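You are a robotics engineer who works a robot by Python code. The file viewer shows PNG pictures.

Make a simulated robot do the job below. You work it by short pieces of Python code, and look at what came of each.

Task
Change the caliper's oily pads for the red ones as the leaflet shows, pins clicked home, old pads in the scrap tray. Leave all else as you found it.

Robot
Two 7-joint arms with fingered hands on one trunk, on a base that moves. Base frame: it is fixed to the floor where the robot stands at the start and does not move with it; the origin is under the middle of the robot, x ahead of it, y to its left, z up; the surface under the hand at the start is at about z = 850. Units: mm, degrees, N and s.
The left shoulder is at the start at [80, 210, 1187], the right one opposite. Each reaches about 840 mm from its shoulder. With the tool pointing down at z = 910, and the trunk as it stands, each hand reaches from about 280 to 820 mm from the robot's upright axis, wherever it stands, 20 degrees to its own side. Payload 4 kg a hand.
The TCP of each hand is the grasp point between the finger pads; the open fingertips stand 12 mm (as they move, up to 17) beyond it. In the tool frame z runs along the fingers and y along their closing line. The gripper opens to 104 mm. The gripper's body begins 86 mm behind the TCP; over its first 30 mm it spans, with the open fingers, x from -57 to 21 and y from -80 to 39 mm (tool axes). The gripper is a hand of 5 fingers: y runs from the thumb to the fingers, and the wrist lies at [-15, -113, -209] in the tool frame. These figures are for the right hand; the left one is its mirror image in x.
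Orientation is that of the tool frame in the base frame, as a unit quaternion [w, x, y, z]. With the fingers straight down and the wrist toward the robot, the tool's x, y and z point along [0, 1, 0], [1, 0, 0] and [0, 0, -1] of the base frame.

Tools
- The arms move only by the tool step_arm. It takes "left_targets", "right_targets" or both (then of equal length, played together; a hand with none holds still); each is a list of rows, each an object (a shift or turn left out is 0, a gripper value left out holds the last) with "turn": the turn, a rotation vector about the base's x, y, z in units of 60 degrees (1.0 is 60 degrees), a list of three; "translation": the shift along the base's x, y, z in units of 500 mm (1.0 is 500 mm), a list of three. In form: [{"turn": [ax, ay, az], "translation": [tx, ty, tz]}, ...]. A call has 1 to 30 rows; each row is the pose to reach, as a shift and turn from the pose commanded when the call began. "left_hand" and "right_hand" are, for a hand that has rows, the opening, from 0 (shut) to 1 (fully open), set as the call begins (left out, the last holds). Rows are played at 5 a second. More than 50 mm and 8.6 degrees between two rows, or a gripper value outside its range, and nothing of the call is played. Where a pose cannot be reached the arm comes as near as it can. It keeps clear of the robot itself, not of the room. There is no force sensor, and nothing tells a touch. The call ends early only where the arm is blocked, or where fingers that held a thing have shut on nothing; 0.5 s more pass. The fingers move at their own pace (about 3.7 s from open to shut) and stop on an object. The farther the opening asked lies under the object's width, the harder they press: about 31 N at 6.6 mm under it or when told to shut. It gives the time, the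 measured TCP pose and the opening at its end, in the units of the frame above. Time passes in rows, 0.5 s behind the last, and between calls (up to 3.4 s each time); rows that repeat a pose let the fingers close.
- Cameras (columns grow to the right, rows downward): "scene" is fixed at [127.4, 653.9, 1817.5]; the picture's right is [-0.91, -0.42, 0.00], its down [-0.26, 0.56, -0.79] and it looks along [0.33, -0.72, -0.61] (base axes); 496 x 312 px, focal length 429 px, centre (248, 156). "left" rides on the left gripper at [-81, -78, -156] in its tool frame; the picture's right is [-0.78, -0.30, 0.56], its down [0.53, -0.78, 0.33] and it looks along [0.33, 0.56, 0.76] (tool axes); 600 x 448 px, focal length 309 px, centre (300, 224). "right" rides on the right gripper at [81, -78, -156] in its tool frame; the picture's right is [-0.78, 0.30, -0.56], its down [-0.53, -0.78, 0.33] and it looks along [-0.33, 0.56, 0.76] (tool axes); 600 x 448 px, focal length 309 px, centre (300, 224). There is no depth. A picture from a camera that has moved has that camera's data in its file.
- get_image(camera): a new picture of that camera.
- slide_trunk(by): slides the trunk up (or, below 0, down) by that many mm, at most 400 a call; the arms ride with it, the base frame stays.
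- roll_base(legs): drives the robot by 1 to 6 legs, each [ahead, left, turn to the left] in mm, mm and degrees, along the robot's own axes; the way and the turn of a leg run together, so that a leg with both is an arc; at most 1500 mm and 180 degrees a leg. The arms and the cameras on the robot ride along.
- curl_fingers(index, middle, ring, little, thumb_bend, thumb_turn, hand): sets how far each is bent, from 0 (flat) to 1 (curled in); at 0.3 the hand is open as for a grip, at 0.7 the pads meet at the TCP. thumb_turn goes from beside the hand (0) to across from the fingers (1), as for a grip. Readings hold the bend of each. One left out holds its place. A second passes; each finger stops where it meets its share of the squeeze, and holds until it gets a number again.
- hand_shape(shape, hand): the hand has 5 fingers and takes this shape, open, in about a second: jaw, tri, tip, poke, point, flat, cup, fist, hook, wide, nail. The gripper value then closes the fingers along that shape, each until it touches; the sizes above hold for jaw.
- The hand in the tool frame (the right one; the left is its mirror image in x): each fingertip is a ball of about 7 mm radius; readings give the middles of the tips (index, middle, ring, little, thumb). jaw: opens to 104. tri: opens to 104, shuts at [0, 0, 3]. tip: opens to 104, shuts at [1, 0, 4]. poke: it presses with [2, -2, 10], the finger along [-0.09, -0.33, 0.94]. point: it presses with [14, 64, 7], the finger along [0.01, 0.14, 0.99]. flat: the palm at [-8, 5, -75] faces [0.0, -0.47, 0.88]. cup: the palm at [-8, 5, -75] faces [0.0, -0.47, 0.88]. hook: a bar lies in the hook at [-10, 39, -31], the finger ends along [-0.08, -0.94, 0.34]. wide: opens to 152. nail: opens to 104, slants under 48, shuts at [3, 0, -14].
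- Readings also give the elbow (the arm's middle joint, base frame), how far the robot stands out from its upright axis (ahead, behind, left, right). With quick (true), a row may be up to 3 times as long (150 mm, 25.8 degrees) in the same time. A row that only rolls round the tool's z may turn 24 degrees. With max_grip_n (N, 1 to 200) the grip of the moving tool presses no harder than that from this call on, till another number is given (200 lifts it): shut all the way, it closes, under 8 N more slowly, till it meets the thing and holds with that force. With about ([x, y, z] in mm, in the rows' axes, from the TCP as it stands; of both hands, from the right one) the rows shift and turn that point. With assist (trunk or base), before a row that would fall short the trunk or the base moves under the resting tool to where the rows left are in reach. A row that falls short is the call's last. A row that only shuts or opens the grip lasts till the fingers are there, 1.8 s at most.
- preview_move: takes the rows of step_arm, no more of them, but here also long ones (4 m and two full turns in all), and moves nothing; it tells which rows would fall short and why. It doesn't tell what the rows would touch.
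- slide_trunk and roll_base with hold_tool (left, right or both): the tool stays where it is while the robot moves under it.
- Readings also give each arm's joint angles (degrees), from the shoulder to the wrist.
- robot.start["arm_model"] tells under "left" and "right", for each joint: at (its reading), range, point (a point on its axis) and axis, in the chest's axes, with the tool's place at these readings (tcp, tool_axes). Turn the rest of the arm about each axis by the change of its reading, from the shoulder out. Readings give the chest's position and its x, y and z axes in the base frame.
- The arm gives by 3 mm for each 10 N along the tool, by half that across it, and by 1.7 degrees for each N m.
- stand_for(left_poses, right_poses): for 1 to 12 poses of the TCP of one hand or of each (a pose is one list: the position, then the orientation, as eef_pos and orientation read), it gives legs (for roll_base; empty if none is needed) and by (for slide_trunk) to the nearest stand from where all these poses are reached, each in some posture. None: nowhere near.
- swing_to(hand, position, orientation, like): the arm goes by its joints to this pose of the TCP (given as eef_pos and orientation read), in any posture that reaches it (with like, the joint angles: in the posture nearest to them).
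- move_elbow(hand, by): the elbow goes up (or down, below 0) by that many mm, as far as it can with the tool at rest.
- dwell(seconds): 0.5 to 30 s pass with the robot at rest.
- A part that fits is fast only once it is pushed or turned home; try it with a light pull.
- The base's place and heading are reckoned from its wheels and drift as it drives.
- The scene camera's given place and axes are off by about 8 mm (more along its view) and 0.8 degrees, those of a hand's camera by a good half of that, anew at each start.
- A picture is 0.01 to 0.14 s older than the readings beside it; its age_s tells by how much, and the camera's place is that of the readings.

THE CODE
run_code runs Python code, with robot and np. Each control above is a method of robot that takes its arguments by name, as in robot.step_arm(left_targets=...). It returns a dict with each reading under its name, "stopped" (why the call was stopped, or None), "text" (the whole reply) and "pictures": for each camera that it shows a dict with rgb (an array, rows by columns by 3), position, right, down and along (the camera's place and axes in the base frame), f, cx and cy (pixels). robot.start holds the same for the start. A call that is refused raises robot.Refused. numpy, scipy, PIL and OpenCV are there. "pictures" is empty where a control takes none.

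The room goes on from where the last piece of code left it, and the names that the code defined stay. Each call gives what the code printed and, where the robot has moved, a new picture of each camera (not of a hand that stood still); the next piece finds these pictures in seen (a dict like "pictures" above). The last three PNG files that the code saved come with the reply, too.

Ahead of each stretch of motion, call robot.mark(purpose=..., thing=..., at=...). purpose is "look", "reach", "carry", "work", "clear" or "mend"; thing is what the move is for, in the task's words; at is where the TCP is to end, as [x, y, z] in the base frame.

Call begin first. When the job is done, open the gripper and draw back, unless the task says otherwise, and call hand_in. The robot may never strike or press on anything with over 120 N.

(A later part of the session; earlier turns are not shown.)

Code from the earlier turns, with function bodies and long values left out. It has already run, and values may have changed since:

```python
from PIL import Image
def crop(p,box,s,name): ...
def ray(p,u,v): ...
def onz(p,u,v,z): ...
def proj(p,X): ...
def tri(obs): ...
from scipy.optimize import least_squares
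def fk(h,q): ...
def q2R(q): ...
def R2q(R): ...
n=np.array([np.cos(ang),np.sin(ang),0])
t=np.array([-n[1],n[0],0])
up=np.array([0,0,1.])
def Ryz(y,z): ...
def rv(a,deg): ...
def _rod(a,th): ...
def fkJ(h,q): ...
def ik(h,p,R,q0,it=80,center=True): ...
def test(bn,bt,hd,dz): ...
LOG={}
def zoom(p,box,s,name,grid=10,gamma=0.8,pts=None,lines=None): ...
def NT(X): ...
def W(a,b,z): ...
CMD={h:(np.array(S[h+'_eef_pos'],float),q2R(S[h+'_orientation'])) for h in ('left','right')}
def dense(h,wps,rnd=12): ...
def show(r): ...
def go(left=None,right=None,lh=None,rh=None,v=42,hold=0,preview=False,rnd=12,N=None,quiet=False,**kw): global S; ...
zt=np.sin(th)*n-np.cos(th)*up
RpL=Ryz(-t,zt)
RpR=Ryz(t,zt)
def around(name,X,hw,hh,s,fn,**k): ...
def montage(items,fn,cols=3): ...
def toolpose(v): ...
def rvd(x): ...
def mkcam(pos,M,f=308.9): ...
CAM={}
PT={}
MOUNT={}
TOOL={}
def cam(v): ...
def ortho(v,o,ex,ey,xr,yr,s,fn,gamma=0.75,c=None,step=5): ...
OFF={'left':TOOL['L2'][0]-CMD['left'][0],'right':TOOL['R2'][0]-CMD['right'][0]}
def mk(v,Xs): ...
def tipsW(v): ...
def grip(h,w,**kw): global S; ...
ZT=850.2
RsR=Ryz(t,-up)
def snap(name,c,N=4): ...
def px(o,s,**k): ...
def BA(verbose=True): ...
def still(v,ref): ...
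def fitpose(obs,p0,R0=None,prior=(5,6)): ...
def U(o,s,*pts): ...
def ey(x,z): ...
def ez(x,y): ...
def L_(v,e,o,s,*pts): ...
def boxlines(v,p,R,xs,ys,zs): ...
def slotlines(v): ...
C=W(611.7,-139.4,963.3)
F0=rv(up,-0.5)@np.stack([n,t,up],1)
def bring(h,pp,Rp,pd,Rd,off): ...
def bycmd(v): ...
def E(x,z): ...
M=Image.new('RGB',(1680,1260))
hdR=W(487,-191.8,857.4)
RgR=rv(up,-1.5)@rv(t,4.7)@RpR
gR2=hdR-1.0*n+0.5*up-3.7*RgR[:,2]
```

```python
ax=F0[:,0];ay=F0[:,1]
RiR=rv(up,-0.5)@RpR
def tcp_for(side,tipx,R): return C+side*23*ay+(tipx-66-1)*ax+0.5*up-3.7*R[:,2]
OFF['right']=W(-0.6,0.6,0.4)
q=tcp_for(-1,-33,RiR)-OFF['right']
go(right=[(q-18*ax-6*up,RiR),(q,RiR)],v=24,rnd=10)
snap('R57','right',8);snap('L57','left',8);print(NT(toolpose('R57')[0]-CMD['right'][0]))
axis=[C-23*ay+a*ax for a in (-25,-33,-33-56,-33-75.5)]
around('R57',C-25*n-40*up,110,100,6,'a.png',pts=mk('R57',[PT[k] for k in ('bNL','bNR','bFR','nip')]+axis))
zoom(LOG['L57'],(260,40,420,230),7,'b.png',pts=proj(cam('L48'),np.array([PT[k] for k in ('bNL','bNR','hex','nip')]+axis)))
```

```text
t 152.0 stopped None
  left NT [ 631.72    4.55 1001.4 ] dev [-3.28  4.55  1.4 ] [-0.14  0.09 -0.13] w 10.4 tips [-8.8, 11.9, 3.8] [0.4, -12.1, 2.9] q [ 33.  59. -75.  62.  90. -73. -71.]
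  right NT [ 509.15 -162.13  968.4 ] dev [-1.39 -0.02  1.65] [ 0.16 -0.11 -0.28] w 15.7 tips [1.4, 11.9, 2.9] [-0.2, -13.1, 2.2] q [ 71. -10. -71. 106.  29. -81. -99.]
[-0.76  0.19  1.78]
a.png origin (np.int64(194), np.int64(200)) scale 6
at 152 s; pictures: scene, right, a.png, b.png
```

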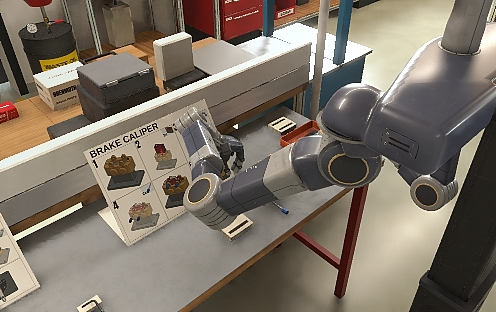

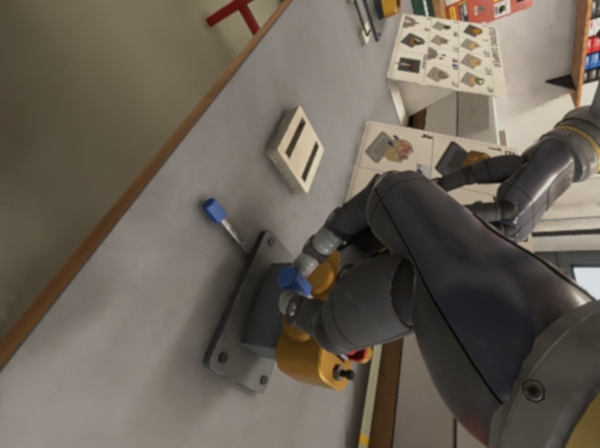

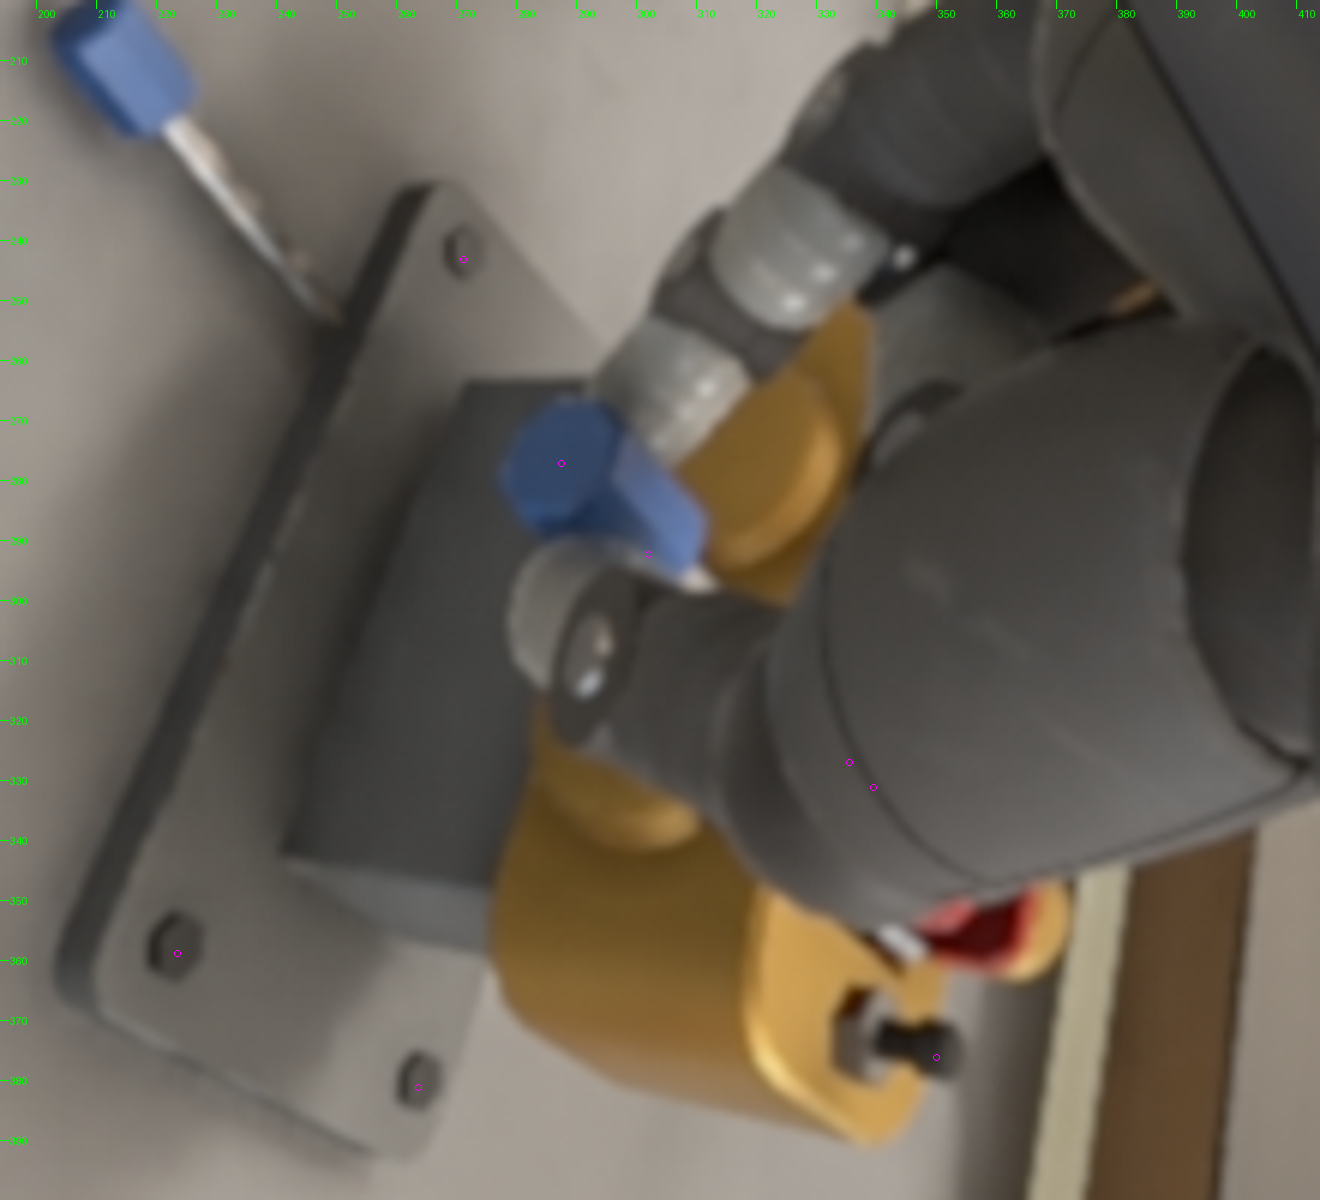

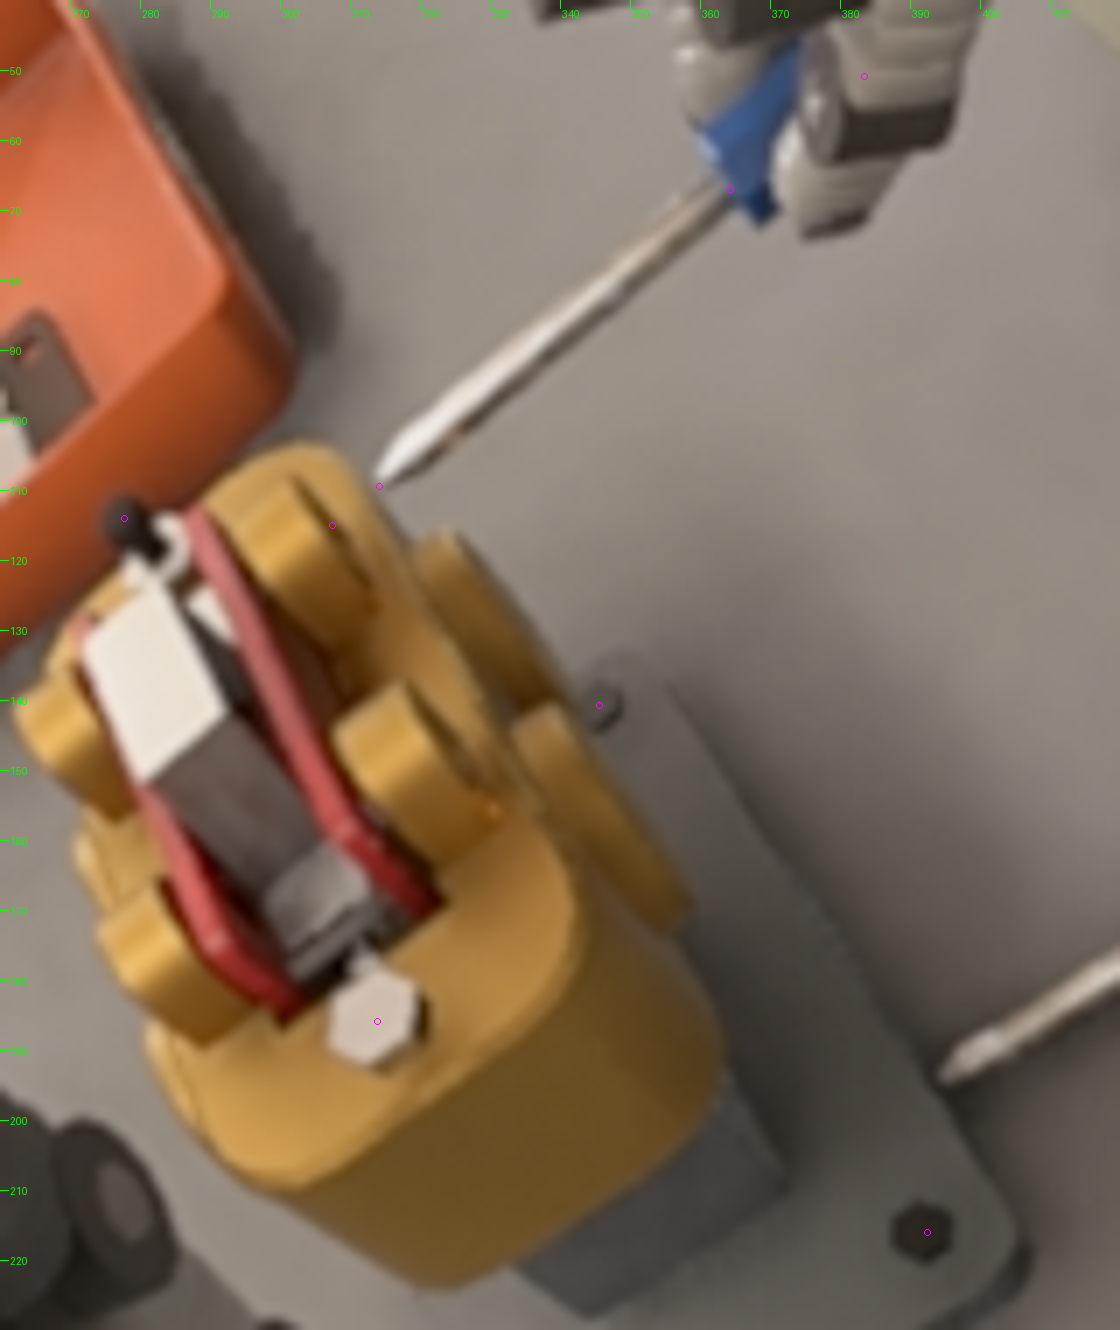

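```python
def refit(v,obs,base=None):
    p,R=toolpose(v) if base is None else TOOL[base];c,M=MOUNT[LOG[v]['cam']]
    def mkc(x):
        R2=rvd(x[3:])@R;return mkcam(p+x[:3]+R2@c,R2@M),(p+x[:3],R2)
    f=lambda x:np.r_[x/np.array([1,1,1,.07,.07,.07]),np.concatenate([(proj(mkc(x)[0],PT[k])-uv)/0.3 for k,uv in obs.items()])]
    s=least_squares(f,np.zeros(6));CAM[v],TOOL[v]=mkc(s.x);print(v,'shift',NT(s.x[:3]),s.x[3:],'res',(s.fun[6:]*.3).round(1),'off',NT(TOOL[v][0]-LOG[v]['cmd']))
refit('R57',px((194,200),6,bNL=(466,251),bNR=(177,946),bFR=(420,1081),nip=(940,1049)))
refit('L57',px((260,40),7,hex=(373,1017),nip=(122,516),bNL=(922,1230),bNR=(597,704)),'L48')
def axview(v,o,d,xr,s=10,yr=(-13,13)):
    w=cam(v)['position']-o;e=np.cross(d,w);e/=np.linalg.norm(e)
    if e[2]<0:e=-e
    print(v,'picture up is',NT(e));return ortho(v,o,d,e,xr,yr,s,None,gamma=0.6)
def stack(ims,fn):
    M=Image.new('RGB',(max(i.width for i in ims),sum(i.height for i in ims)));y=0
    for i in ims: M.paste(i,(0,y));y+=i.height
    M.save(fn)
dR=rv(up,-1.5)@rv(t,4.7)@n
stack([axview('R53',hdR+99*dR,dR,(-115,-10),14),axview('R54',hdR+99*dR,dR,(-115,-10),14),axview('R57',C-23*ay,ax,(-115,-10),14),axview('L57',C-23*ay,ax,(-115,-10),14)],'a.png')
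```

```text
R57 shift [ 1.25 -0.8  -0.78] [-0.02 -0.   -0.  ] res [-0.1  0.1  0.3 -0.  -0.   0.  -0.1  0. ] off [ 0.48 -0.61  1.  ]
L57 shift [-0.24  0.7  -0.28] [-0.    0.02  0.01] res [ 0.   0.1 -0.1  0.   0.1 -0.1 -0.  -0.1] off [-2.33  3.41  1.72]
R53 picture up is [0.06 0.86 0.51]
R54 picture up is [0.07 0.82 0.57]
R57 picture up is [0.01 0.82 0.58]
L57 picture up is [-0.01 -0.62  0.78]
at 152 s; pictures: a.png
```

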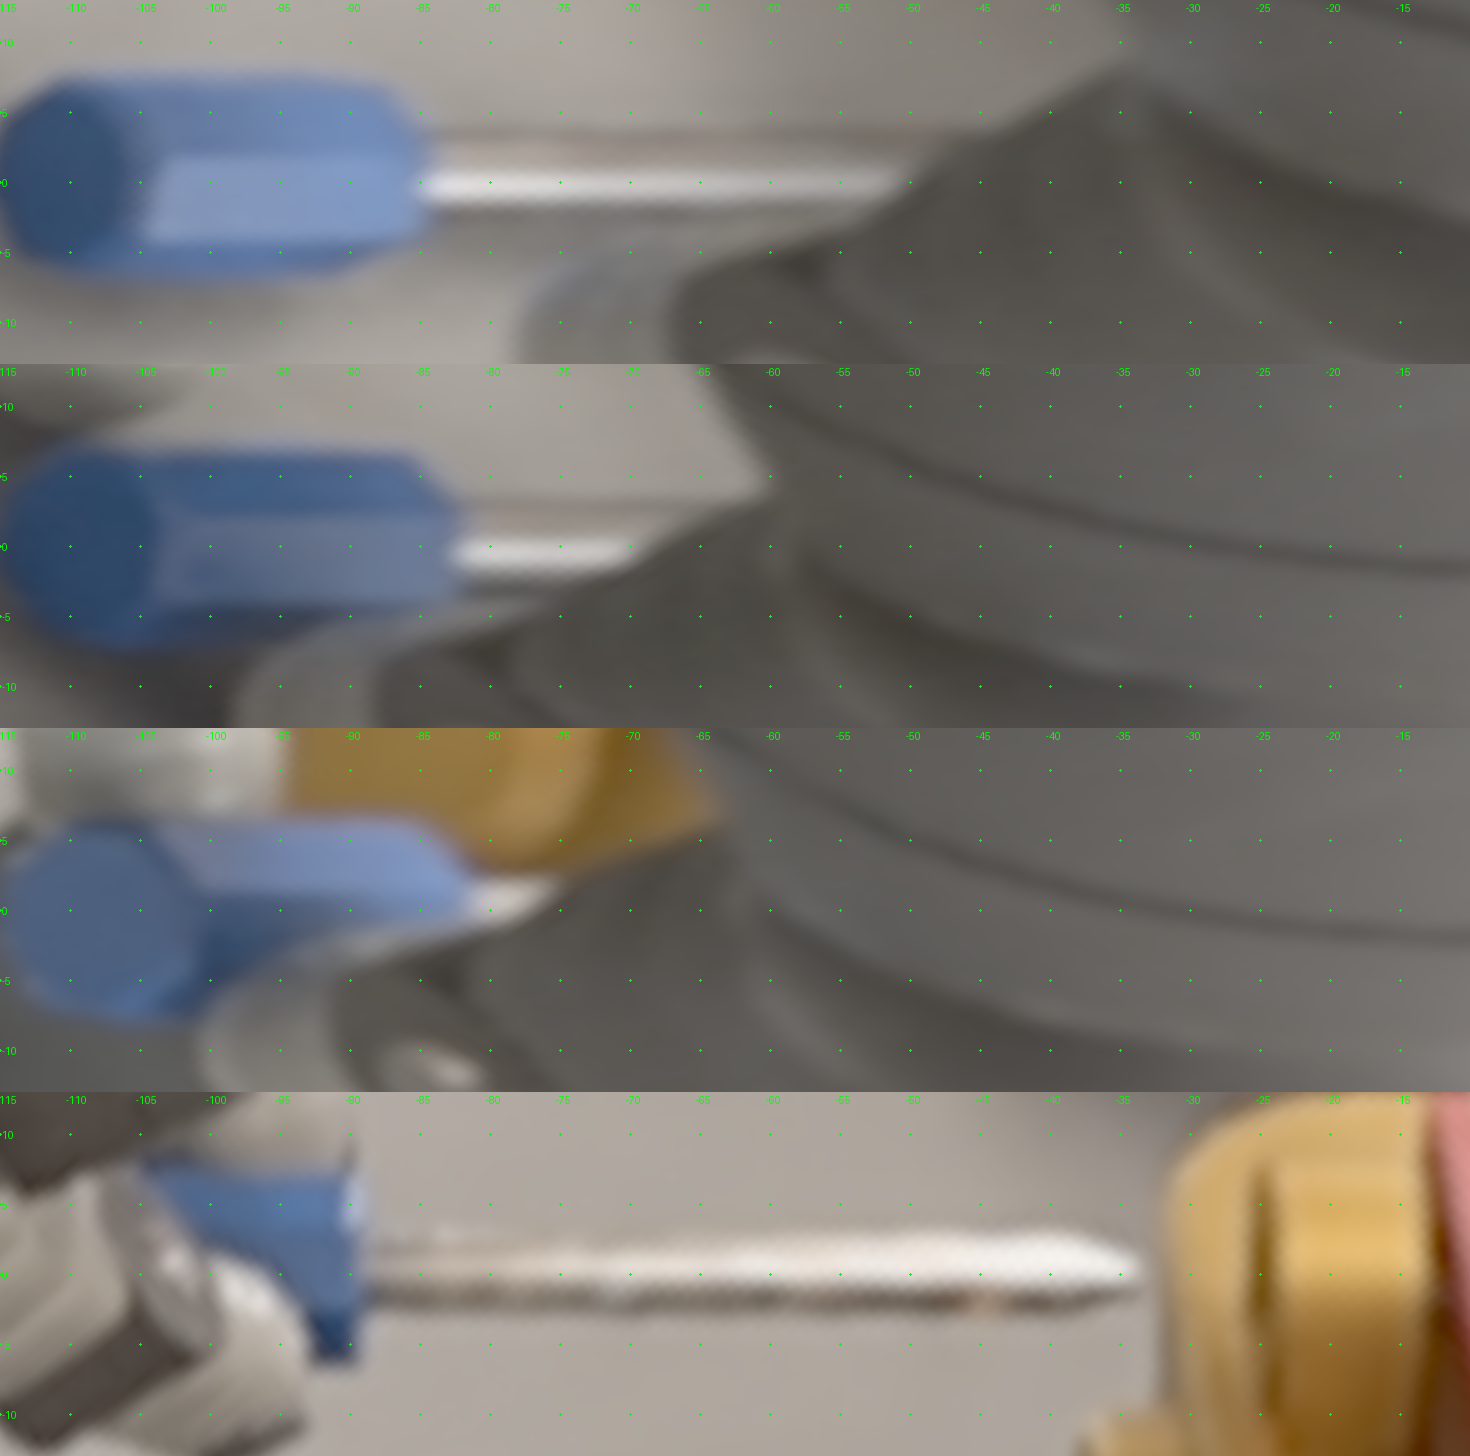

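```python
insR=CMD['right'][0]+W(0,0.2,0.0)   # tip at -33
robot.mark(purpose="work",thing="right pin",at=(insR+64*ax).tolist())
go(right=[(insR+38*ax,None)],v=6)
snap('R58','right');snap('L58','left');still('L58','L57');OFF['right']=TOOL['R57'][0]-LOG['R57']['cmd'];bycmd('R58');print(NT(toolpose('R58')[0]-CMD['right'][0]))
stack([axview('R58',C-23*ay,ax,(-85,35),12),axview('L58',C-23*ay,ax,(-85,35),12,(-20,25))],'a.png')
```

```text
t 154.1 stopped None
  left NT [ 632.27    4.78 1001.7 ] dev [-2.73  4.78  1.7 ] [-0.14  0.09 -0.13] w 10.4 tips [-8.8, 11.9, 3.8] [0.4, -12.1, 2.9] q [ 33.  59. -75.  62.  90. -73. -71.]
  right NT [ 546.44 -161.75  967.7 ] dev [-2.09  0.5   0.95] [ 0.49 -0.05 -0.21] w 15.9 tips [2.2, 11.7, 3.0] [0.4, -11.2, 1.9] q [ 60.  13. -76.  99.  43. -69. -82.]
[-2.15  0.32  0.58]
R58 picture up is [0.01 0.81 0.58]
L58 picture up is [-0.01 -0.62  0.78]
at 154 s; pictures: scene, right, a.png
```

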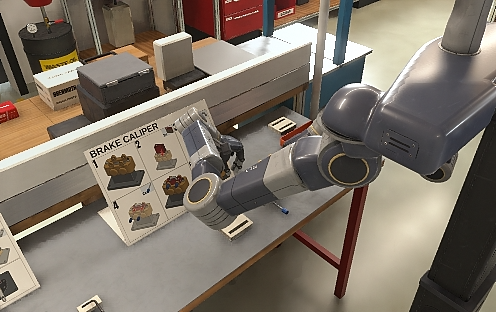

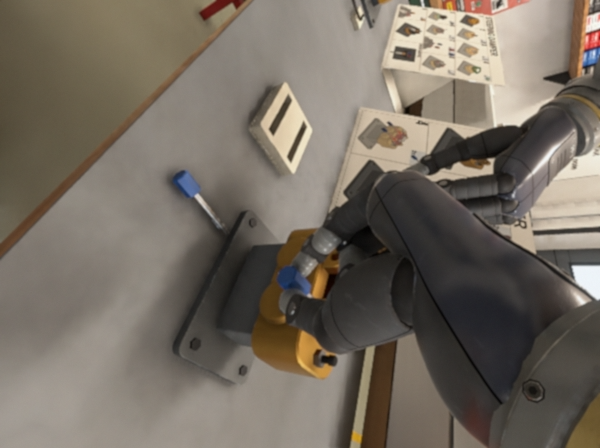

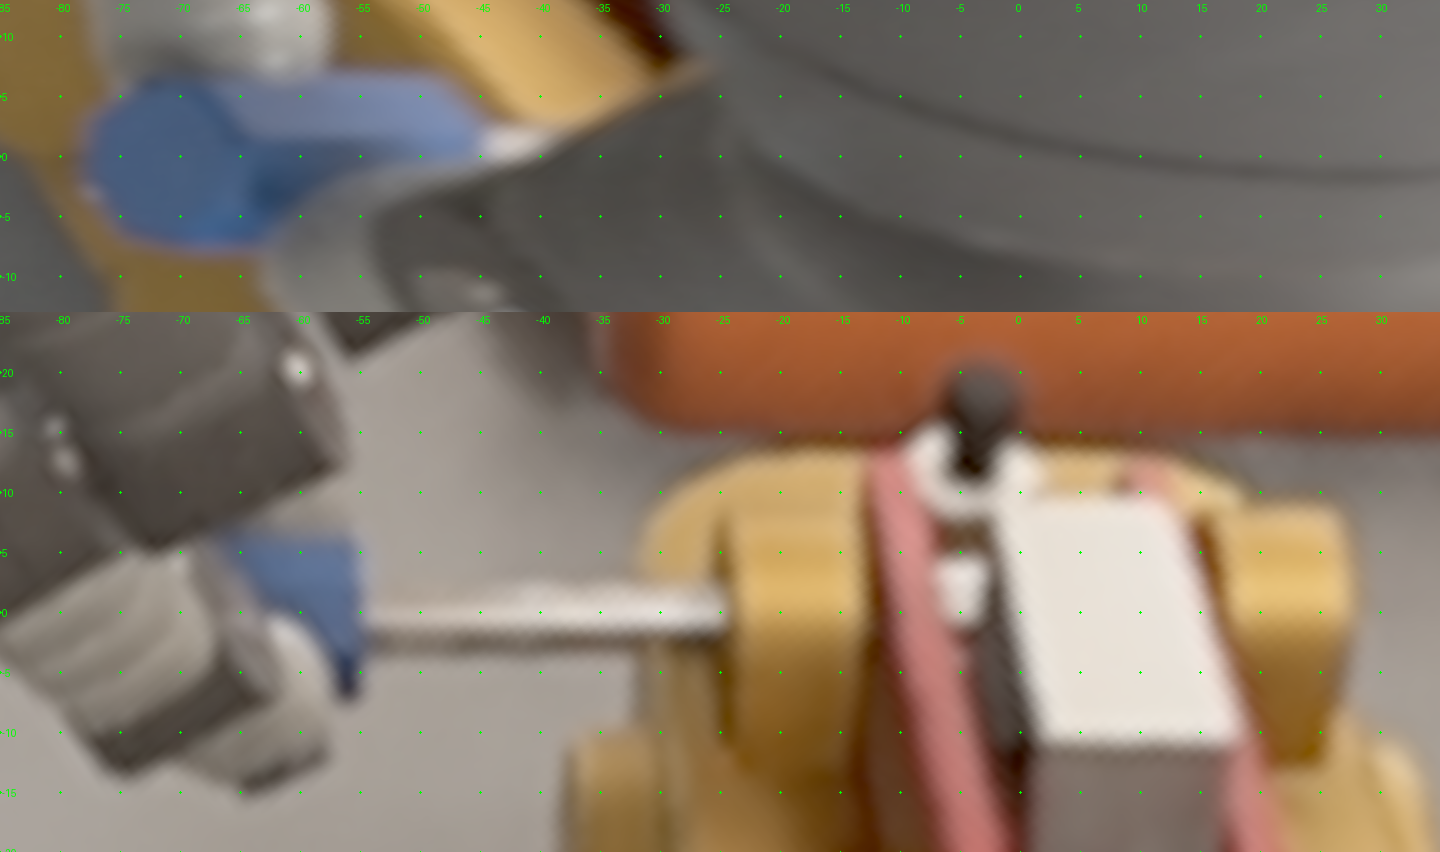

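```python
go(right=[(insR+69*ax+0.3*up,None)],v=5,rh=0,max_grip_n=30)
snap('R59','right');snap('L59','left');still('L59','L57');print(NT(toolpose('R59')[0]-CMD['right'][0]))
stack([axview('R59',C-23*ay,ax,(-85,35),12),axview('R9',C-23*ay,ax,(-85,35),12),axview('L59',C-23*ay,ax,(-85,40),12,(-20,25))],'a.png')
```

```text
t 156.1 stopped None
  left NT [ 630.99    4.23 1003.4 ] dev [-4.01  4.23  3.4 ] [-0.14  0.09 -0.13] w 10.4 tips [-8.8, 11.9, 3.8] [0.4, -12.1, 2.9] q [ 33.  59. -75.  62.  90. -73. -71.]
  right NT [ 575.88 -162.35  967.9 ] dev [-3.65  0.16  0.85] [ 0.44 -0.06  0.01] w 11.3 tips [1.7, 11.1, 2.9] [1.2, -11.2, 2.4] q [ 50.  22. -71.  93.  48. -64. -78.]
[-3.73  0.5   0.96]
R59 picture up is [0.01 0.82 0.58]
R9 picture up is [0.01 0.81 0.58]
L59 picture up is [-0.01 -0.62  0.78]
at 156 s; pictures: scene, right, a.png
```

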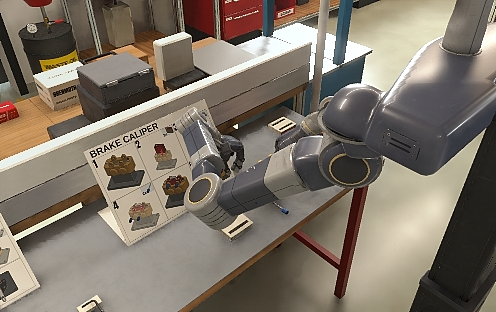

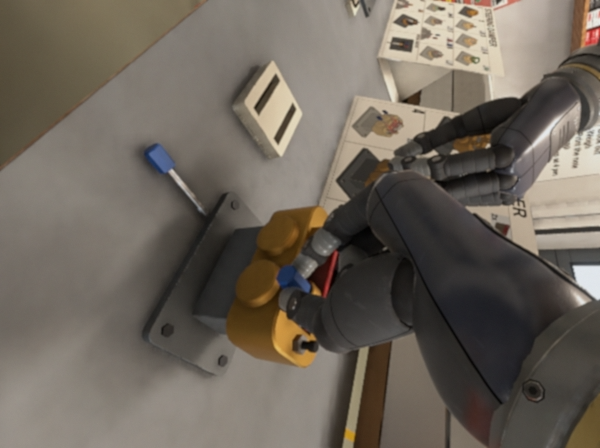

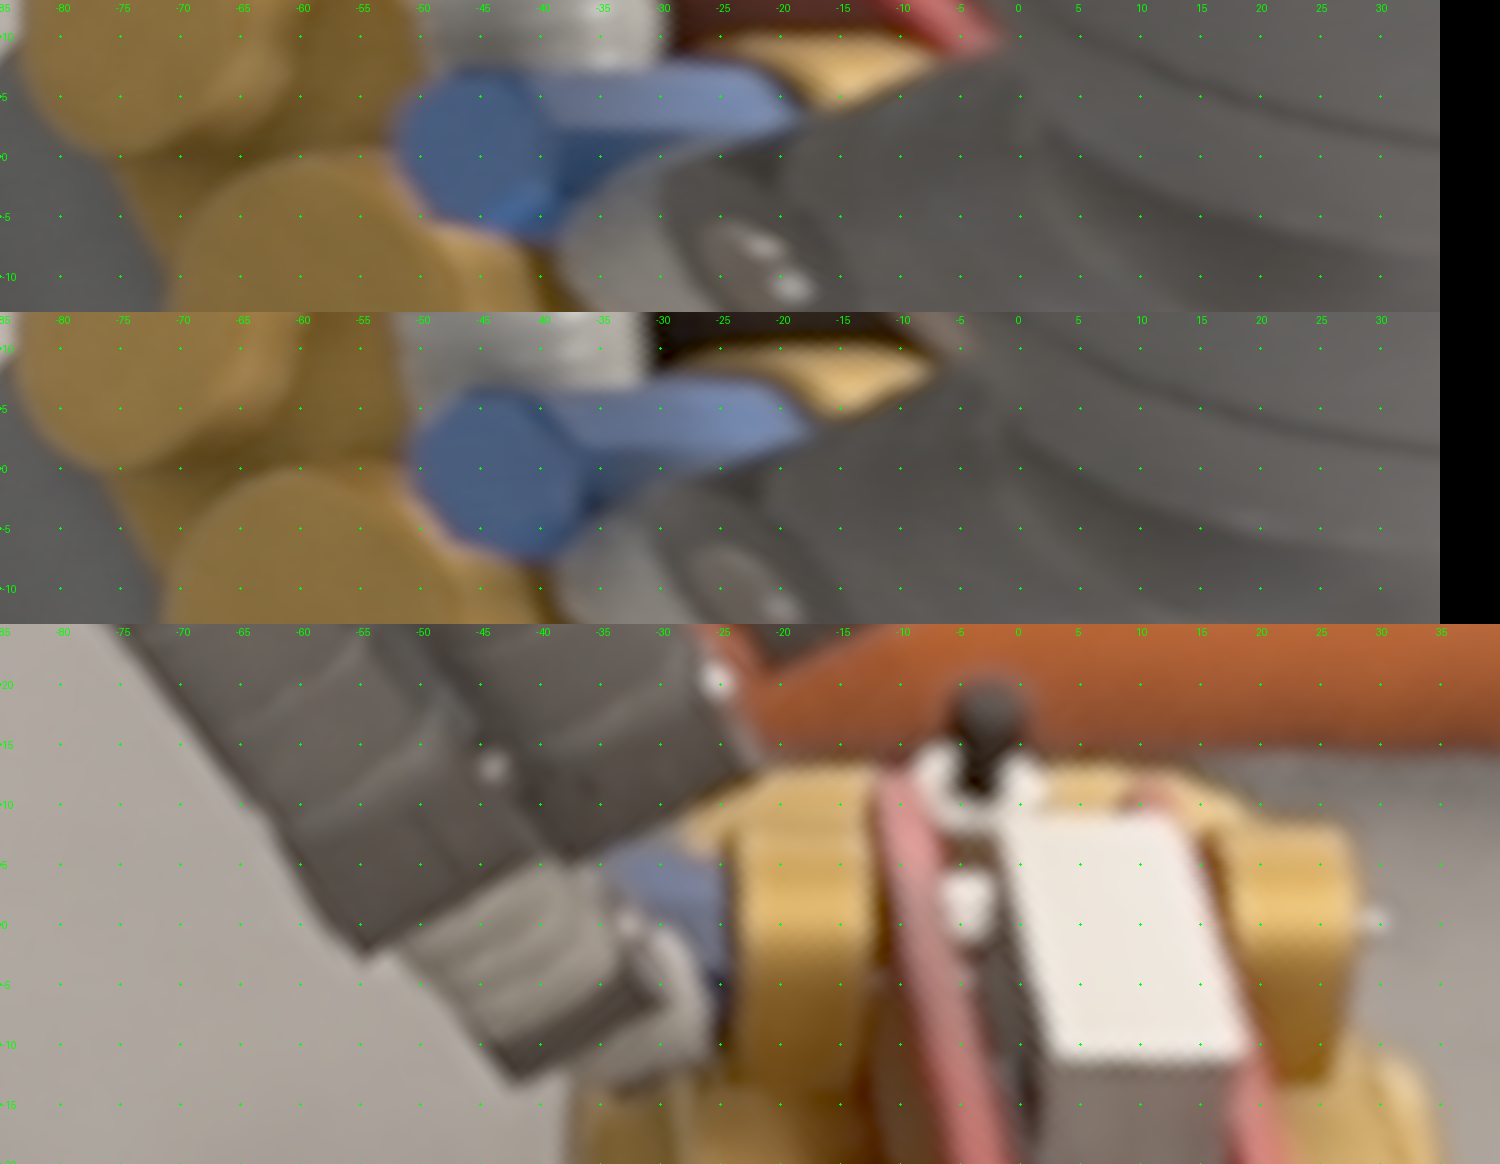

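```python
go(right=[(insR+76*ax+0.3*up,None)],v=3)
snap('R60','right');snap('L60','left');still('L60','L57');print(NT(toolpose('R60')[0]-CMD['right'][0]))
stack([axview('R59',C-23*ay,ax,(-85,35),12),axview('R60',C-23*ay,ax,(-85,35),12),axview('R9',C-23*ay,ax,(-85,35),12),axview('L60',C-23*ay,ax,(-85,40),12,(-15,20))],'a.png')
```

```text
t 157.0 stopped None
  left NT [ 629.8    4.7 1002.2] dev [-5.2  4.7  2.2] [-0.14  0.09 -0.13] w 10.4 tips [-8.8, 11.9, 3.8] [0.4, -12.1, 2.9] q [ 32.  59. -75.  62.  90. -73. -71.]
  right NT [ 576.88 -159.86  967.9 ] dev [-9.66  2.72  0.85] [0.48 0.32 0.04] w 11.3 tips [2.0, 10.0, 2.8] [1.5, -11.4, 2.2] q [ 48.  23. -70.  92.  49. -64. -78.]
[-9.22  2.02  0.92]
R59 picture up is [0.01 0.82 0.58]
R60 picture up is [0.01 0.82 0.57]
R9 picture up is [0.01 0.81 0.58]
L60 picture up is [-0.01 -0.62  0.78]
at 157 s; pictures: scene, a.png
```

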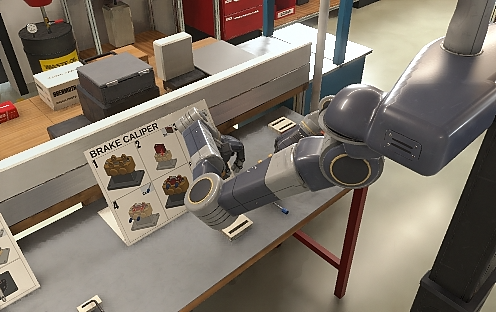

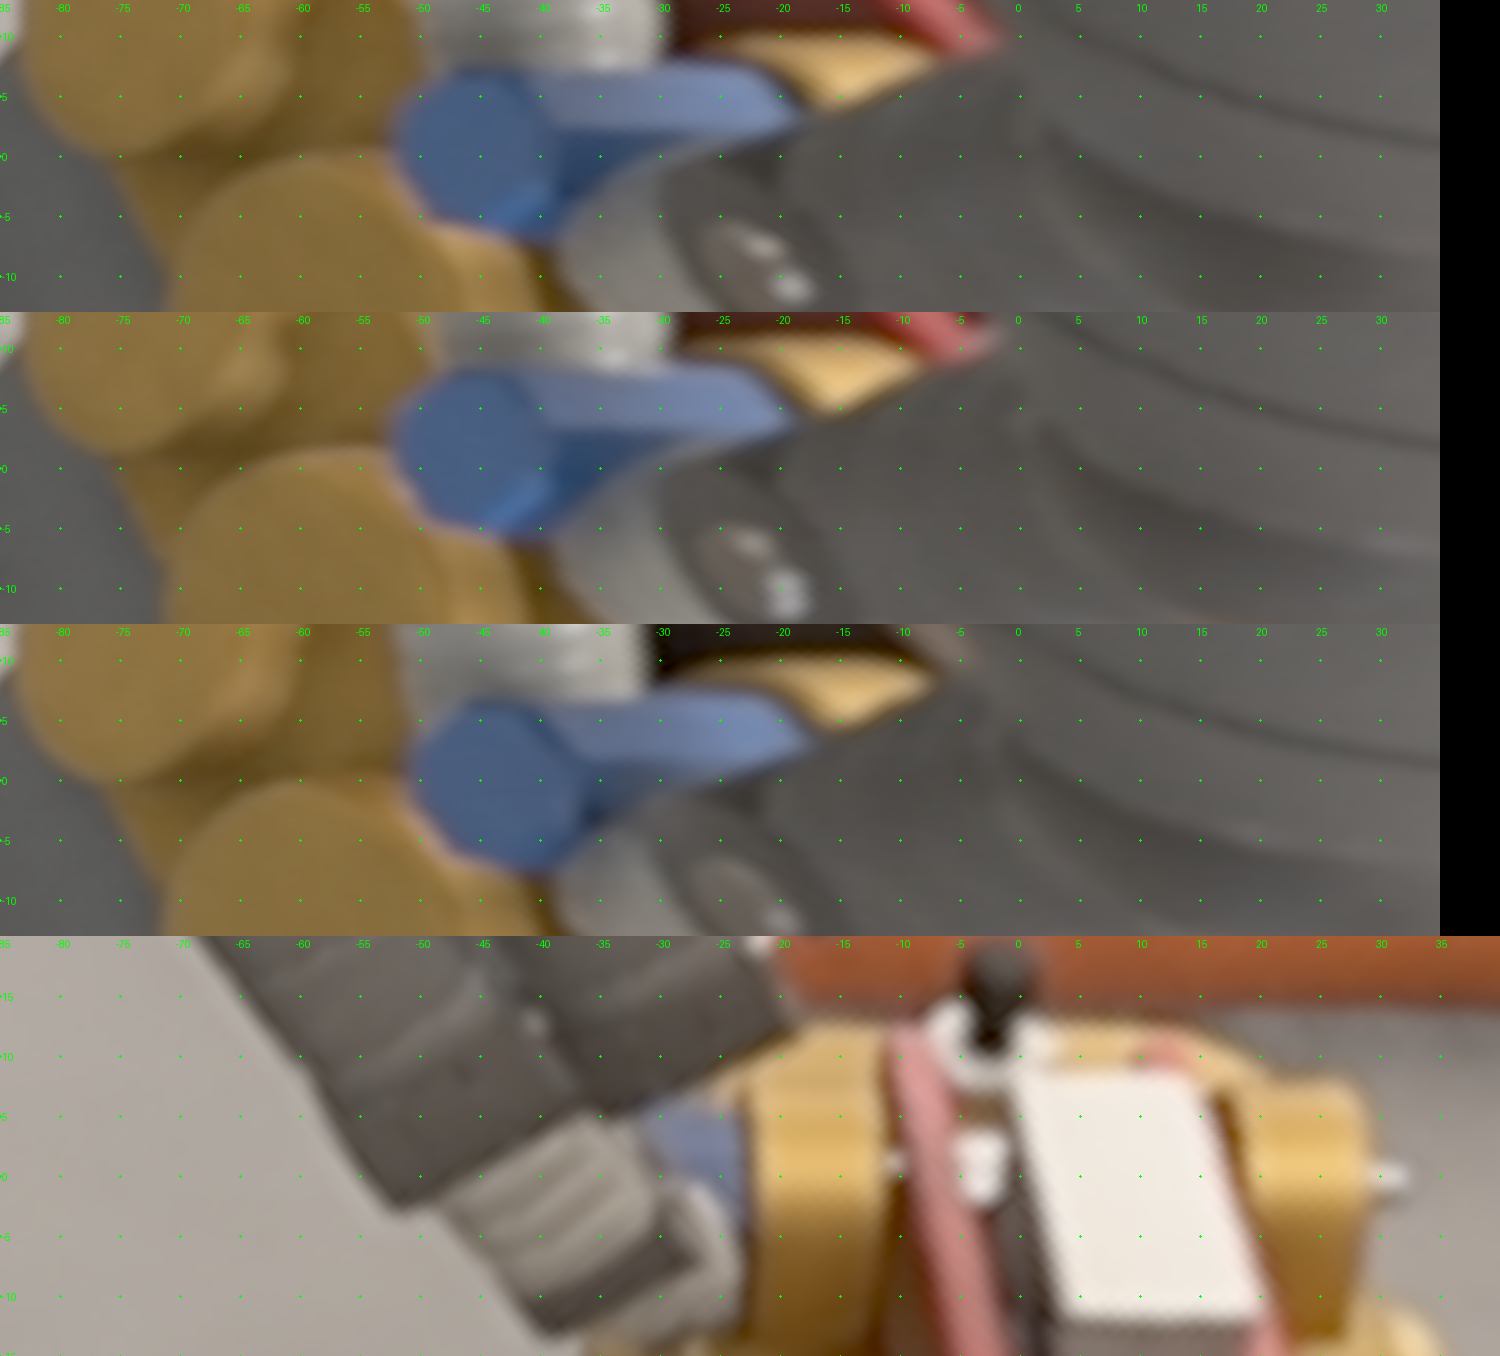

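```python
go(right=[(insR+62.5*ax+0.3*up,None)],v=6)
snap('R61','right');snap('L61','left');still('L61','L57');print(NT(toolpose('R61')[0]-CMD['right'][0]))
stack([axview('R60',C-23*ay,ax,(-85,35),12),axview('R61',C-23*ay,ax,(-85,35),12),axview('R9',C-23*ay,ax,(-85,35),12),axview('L61',C-23*ay,ax,(-85,40),12,(-15,20))],'a.png')
```

```text
t 158.1 stopped None
  left NT [ 633.6     5.24 1002.7 ] dev [-1.4   5.24  2.7 ] [-0.14  0.09 -0.13] w 10.4 tips [-8.8, 11.9, 3.8] [0.4, -12.1, 2.9] q [ 33.  59. -75.  62.  90. -73. -70.]
  right NT [ 574.11 -162.79  967.9 ] dev [ 1.07 -0.33  0.85] [ 0.39 -0.43 -0.48] w 10.6 tips [0.9, 9.6, 3.8] [-1.4, -12.0, 1.4] q [ 51.  20. -72.  94.  47. -65. -78.]
[ 0.53 -0.37  0.47]
R60 picture up is [0.01 0.82 0.57]
R61 picture up is [0.01 0.81 0.58]
R9 picture up is [0.01 0.81 0.58]
L61 picture up is [-0.01 -0.62  0.78]
at 158 s; pictures: scene, right, a.png
```

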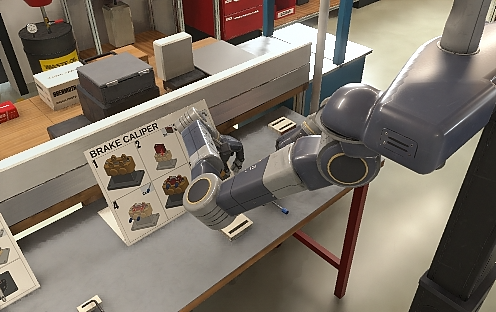

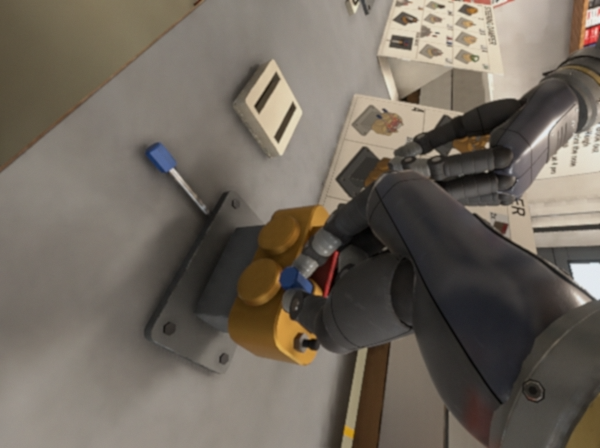

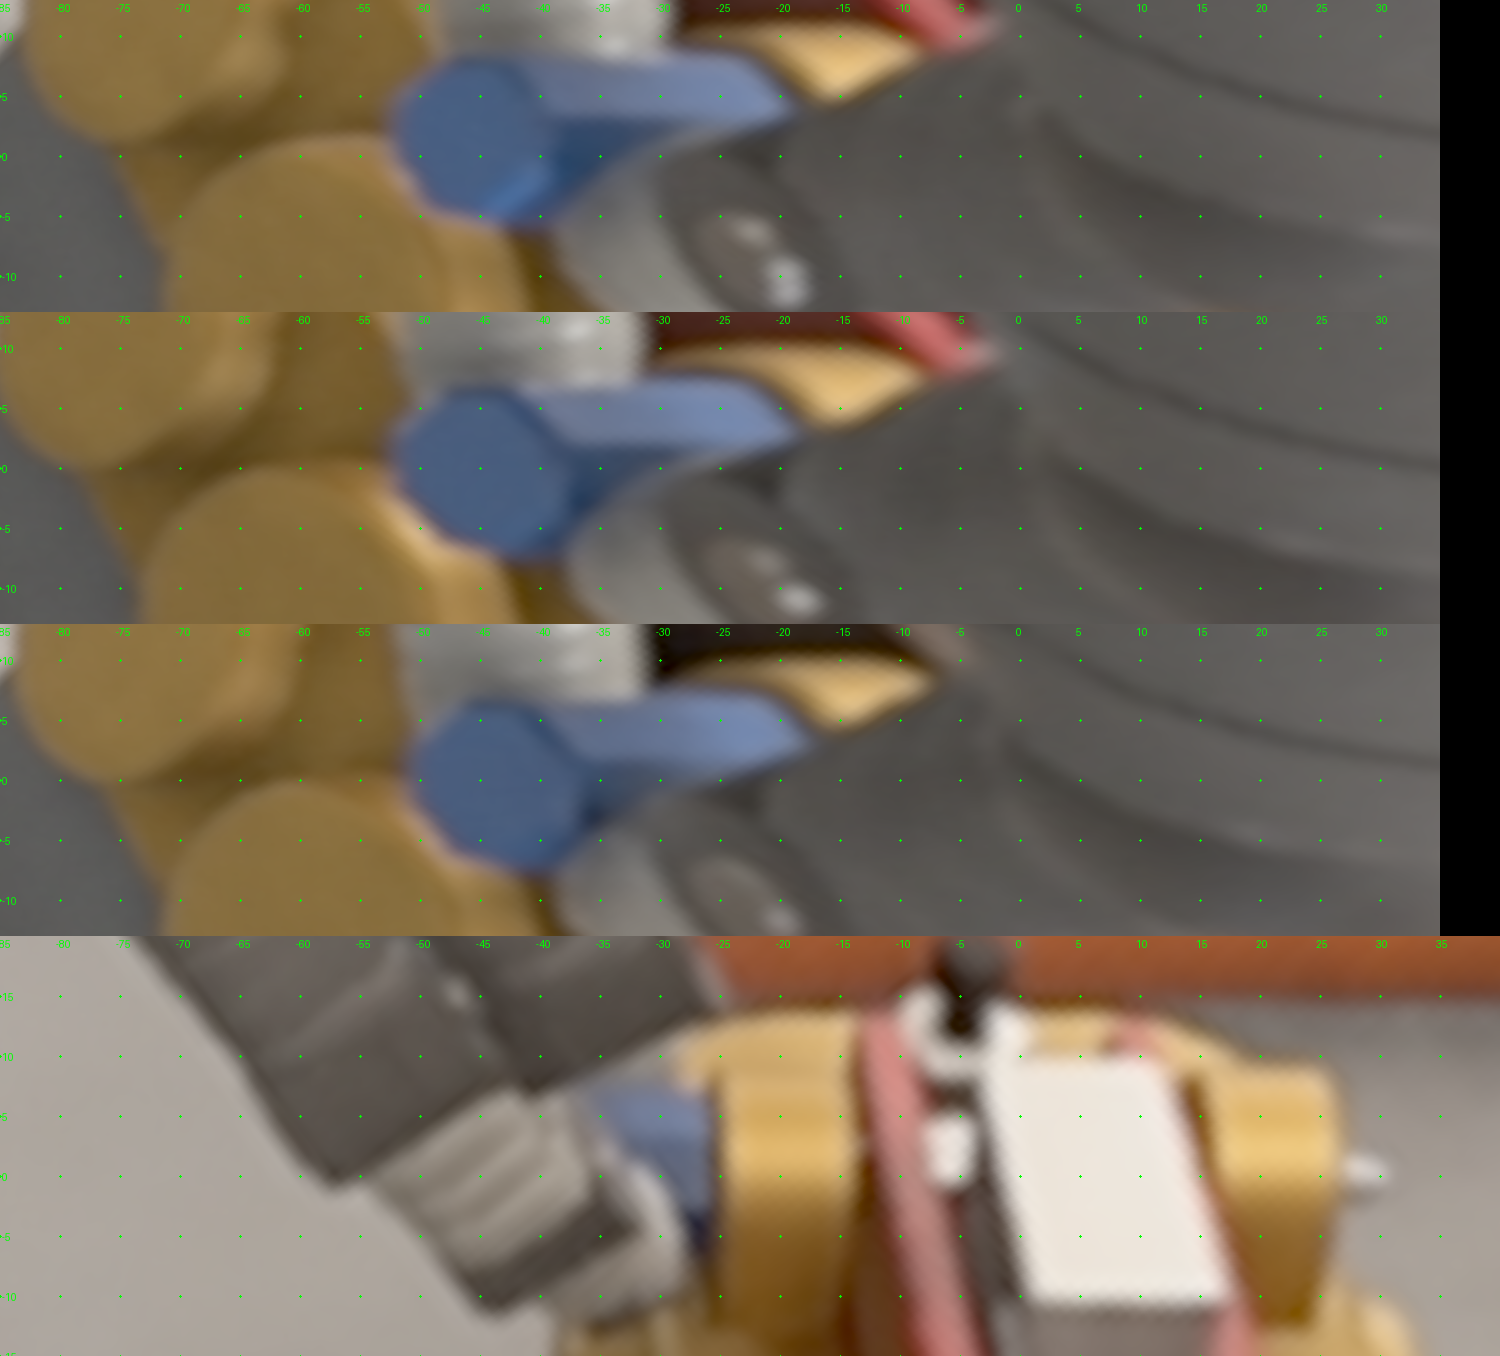

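```python
waitR2=W(635,-280,1000)
robot.mark(purpose="clear",thing="right pin",at=waitR2.tolist())
grip('right',26)
hdL=W(500,-97,857.4);RgL=rv(up,-3.5)@rv(t,4.7)@RpL;dL=rv(up,-3.5)@rv(t,4.7)@n
gL2=hdL-1.0*n+0.5*up-3.7*RgL[:,2]
OFF['left']=W(-2.4,1.6,1.5)
robot.mark(purpose="reach",thing="left pin",at=gL2.tolist())
S=robot.hand_shape(shape='tip',hand='left')
go(right=[(CMD['right'][0]-45*zt,None),(W(590,-240,1010),rv(t,-10)@RsR),(waitR2,RsR)],left=[(W(525,-25,975),rv(t,6)@RgL),(gL2+50*up-OFF['left'],RgL),(gL2+20*up-OFF['left'],RgL)],lh=30,v=26,rnd=16)
snap('L62','left');snap('R62','right');print(NT(toolpose('L62')[0]-CMD['left'][0]))
stack([axview('L62',hdL+99*dL,dL,(-120,-10),12),axview('R53',hdR+99*dR,dR,(-120,-10),12)],'a.png')
around('R62',C-50*n-35*up,110,90,6,'b.png',pts=mk('R62',[PT[k] for k in ('hex','nip','bNL','bNR','hR')]+[hdL]+list(tipsW('L62'))))
```

```text
t 159.6 stopped None
  left NT [ 631.97    4.98 1002.7 ] dev [-3.03  4.98  2.7 ] [-0.14  0.09 -0.13] w 10.4 tips [-8.8, 11.9, 3.8] [0.4, -12.1, 2.9] q [ 33.  59. -75.  62.  90. -73. -71.]
  right NT [ 571.64 -162.87  968.8 ] dev [-1.39 -0.41  1.75] [ 0.3  -0.34 -0.16] w 26.3 tips [0.9, 20.0, 3.5] [-0.7, -21.0, 2.0] q [ 51.  20. -72.  94.  47. -65. -79.]
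t 164.0 stopped None
  left NT [499.91 -94.9  881.4 ] dev [-0.21  3.62  1.53] [ 0.2  0.3 -0.2] w 30.3 tips [-0.1, 21.7, 4.5] [-0.4, -22.7, 3.5] q [  55.   30. -106.   88.   50.  -43.  -64.]
  right NT [ 632.7  -279.86 1000.9 ] dev [-2.3   0.14  0.9 ] [-0.04 -0.36 -0.13] w 25.8 tips [0.1, 18.8, 4.6] [-0.7, -21.0, 2.0] q [ 36.  51. -55.  60.  76. -87. -80.]
[-0.2   2.63  1.54]
L62 picture up is [-0.01 -0.86  0.51]
R53 picture up is [0.06 0.86 0.51]
b.png origin (np.int64(132), np.int64(41)) scale 6
at 164 s; pictures: scene, right, left, a.png, b.png
```

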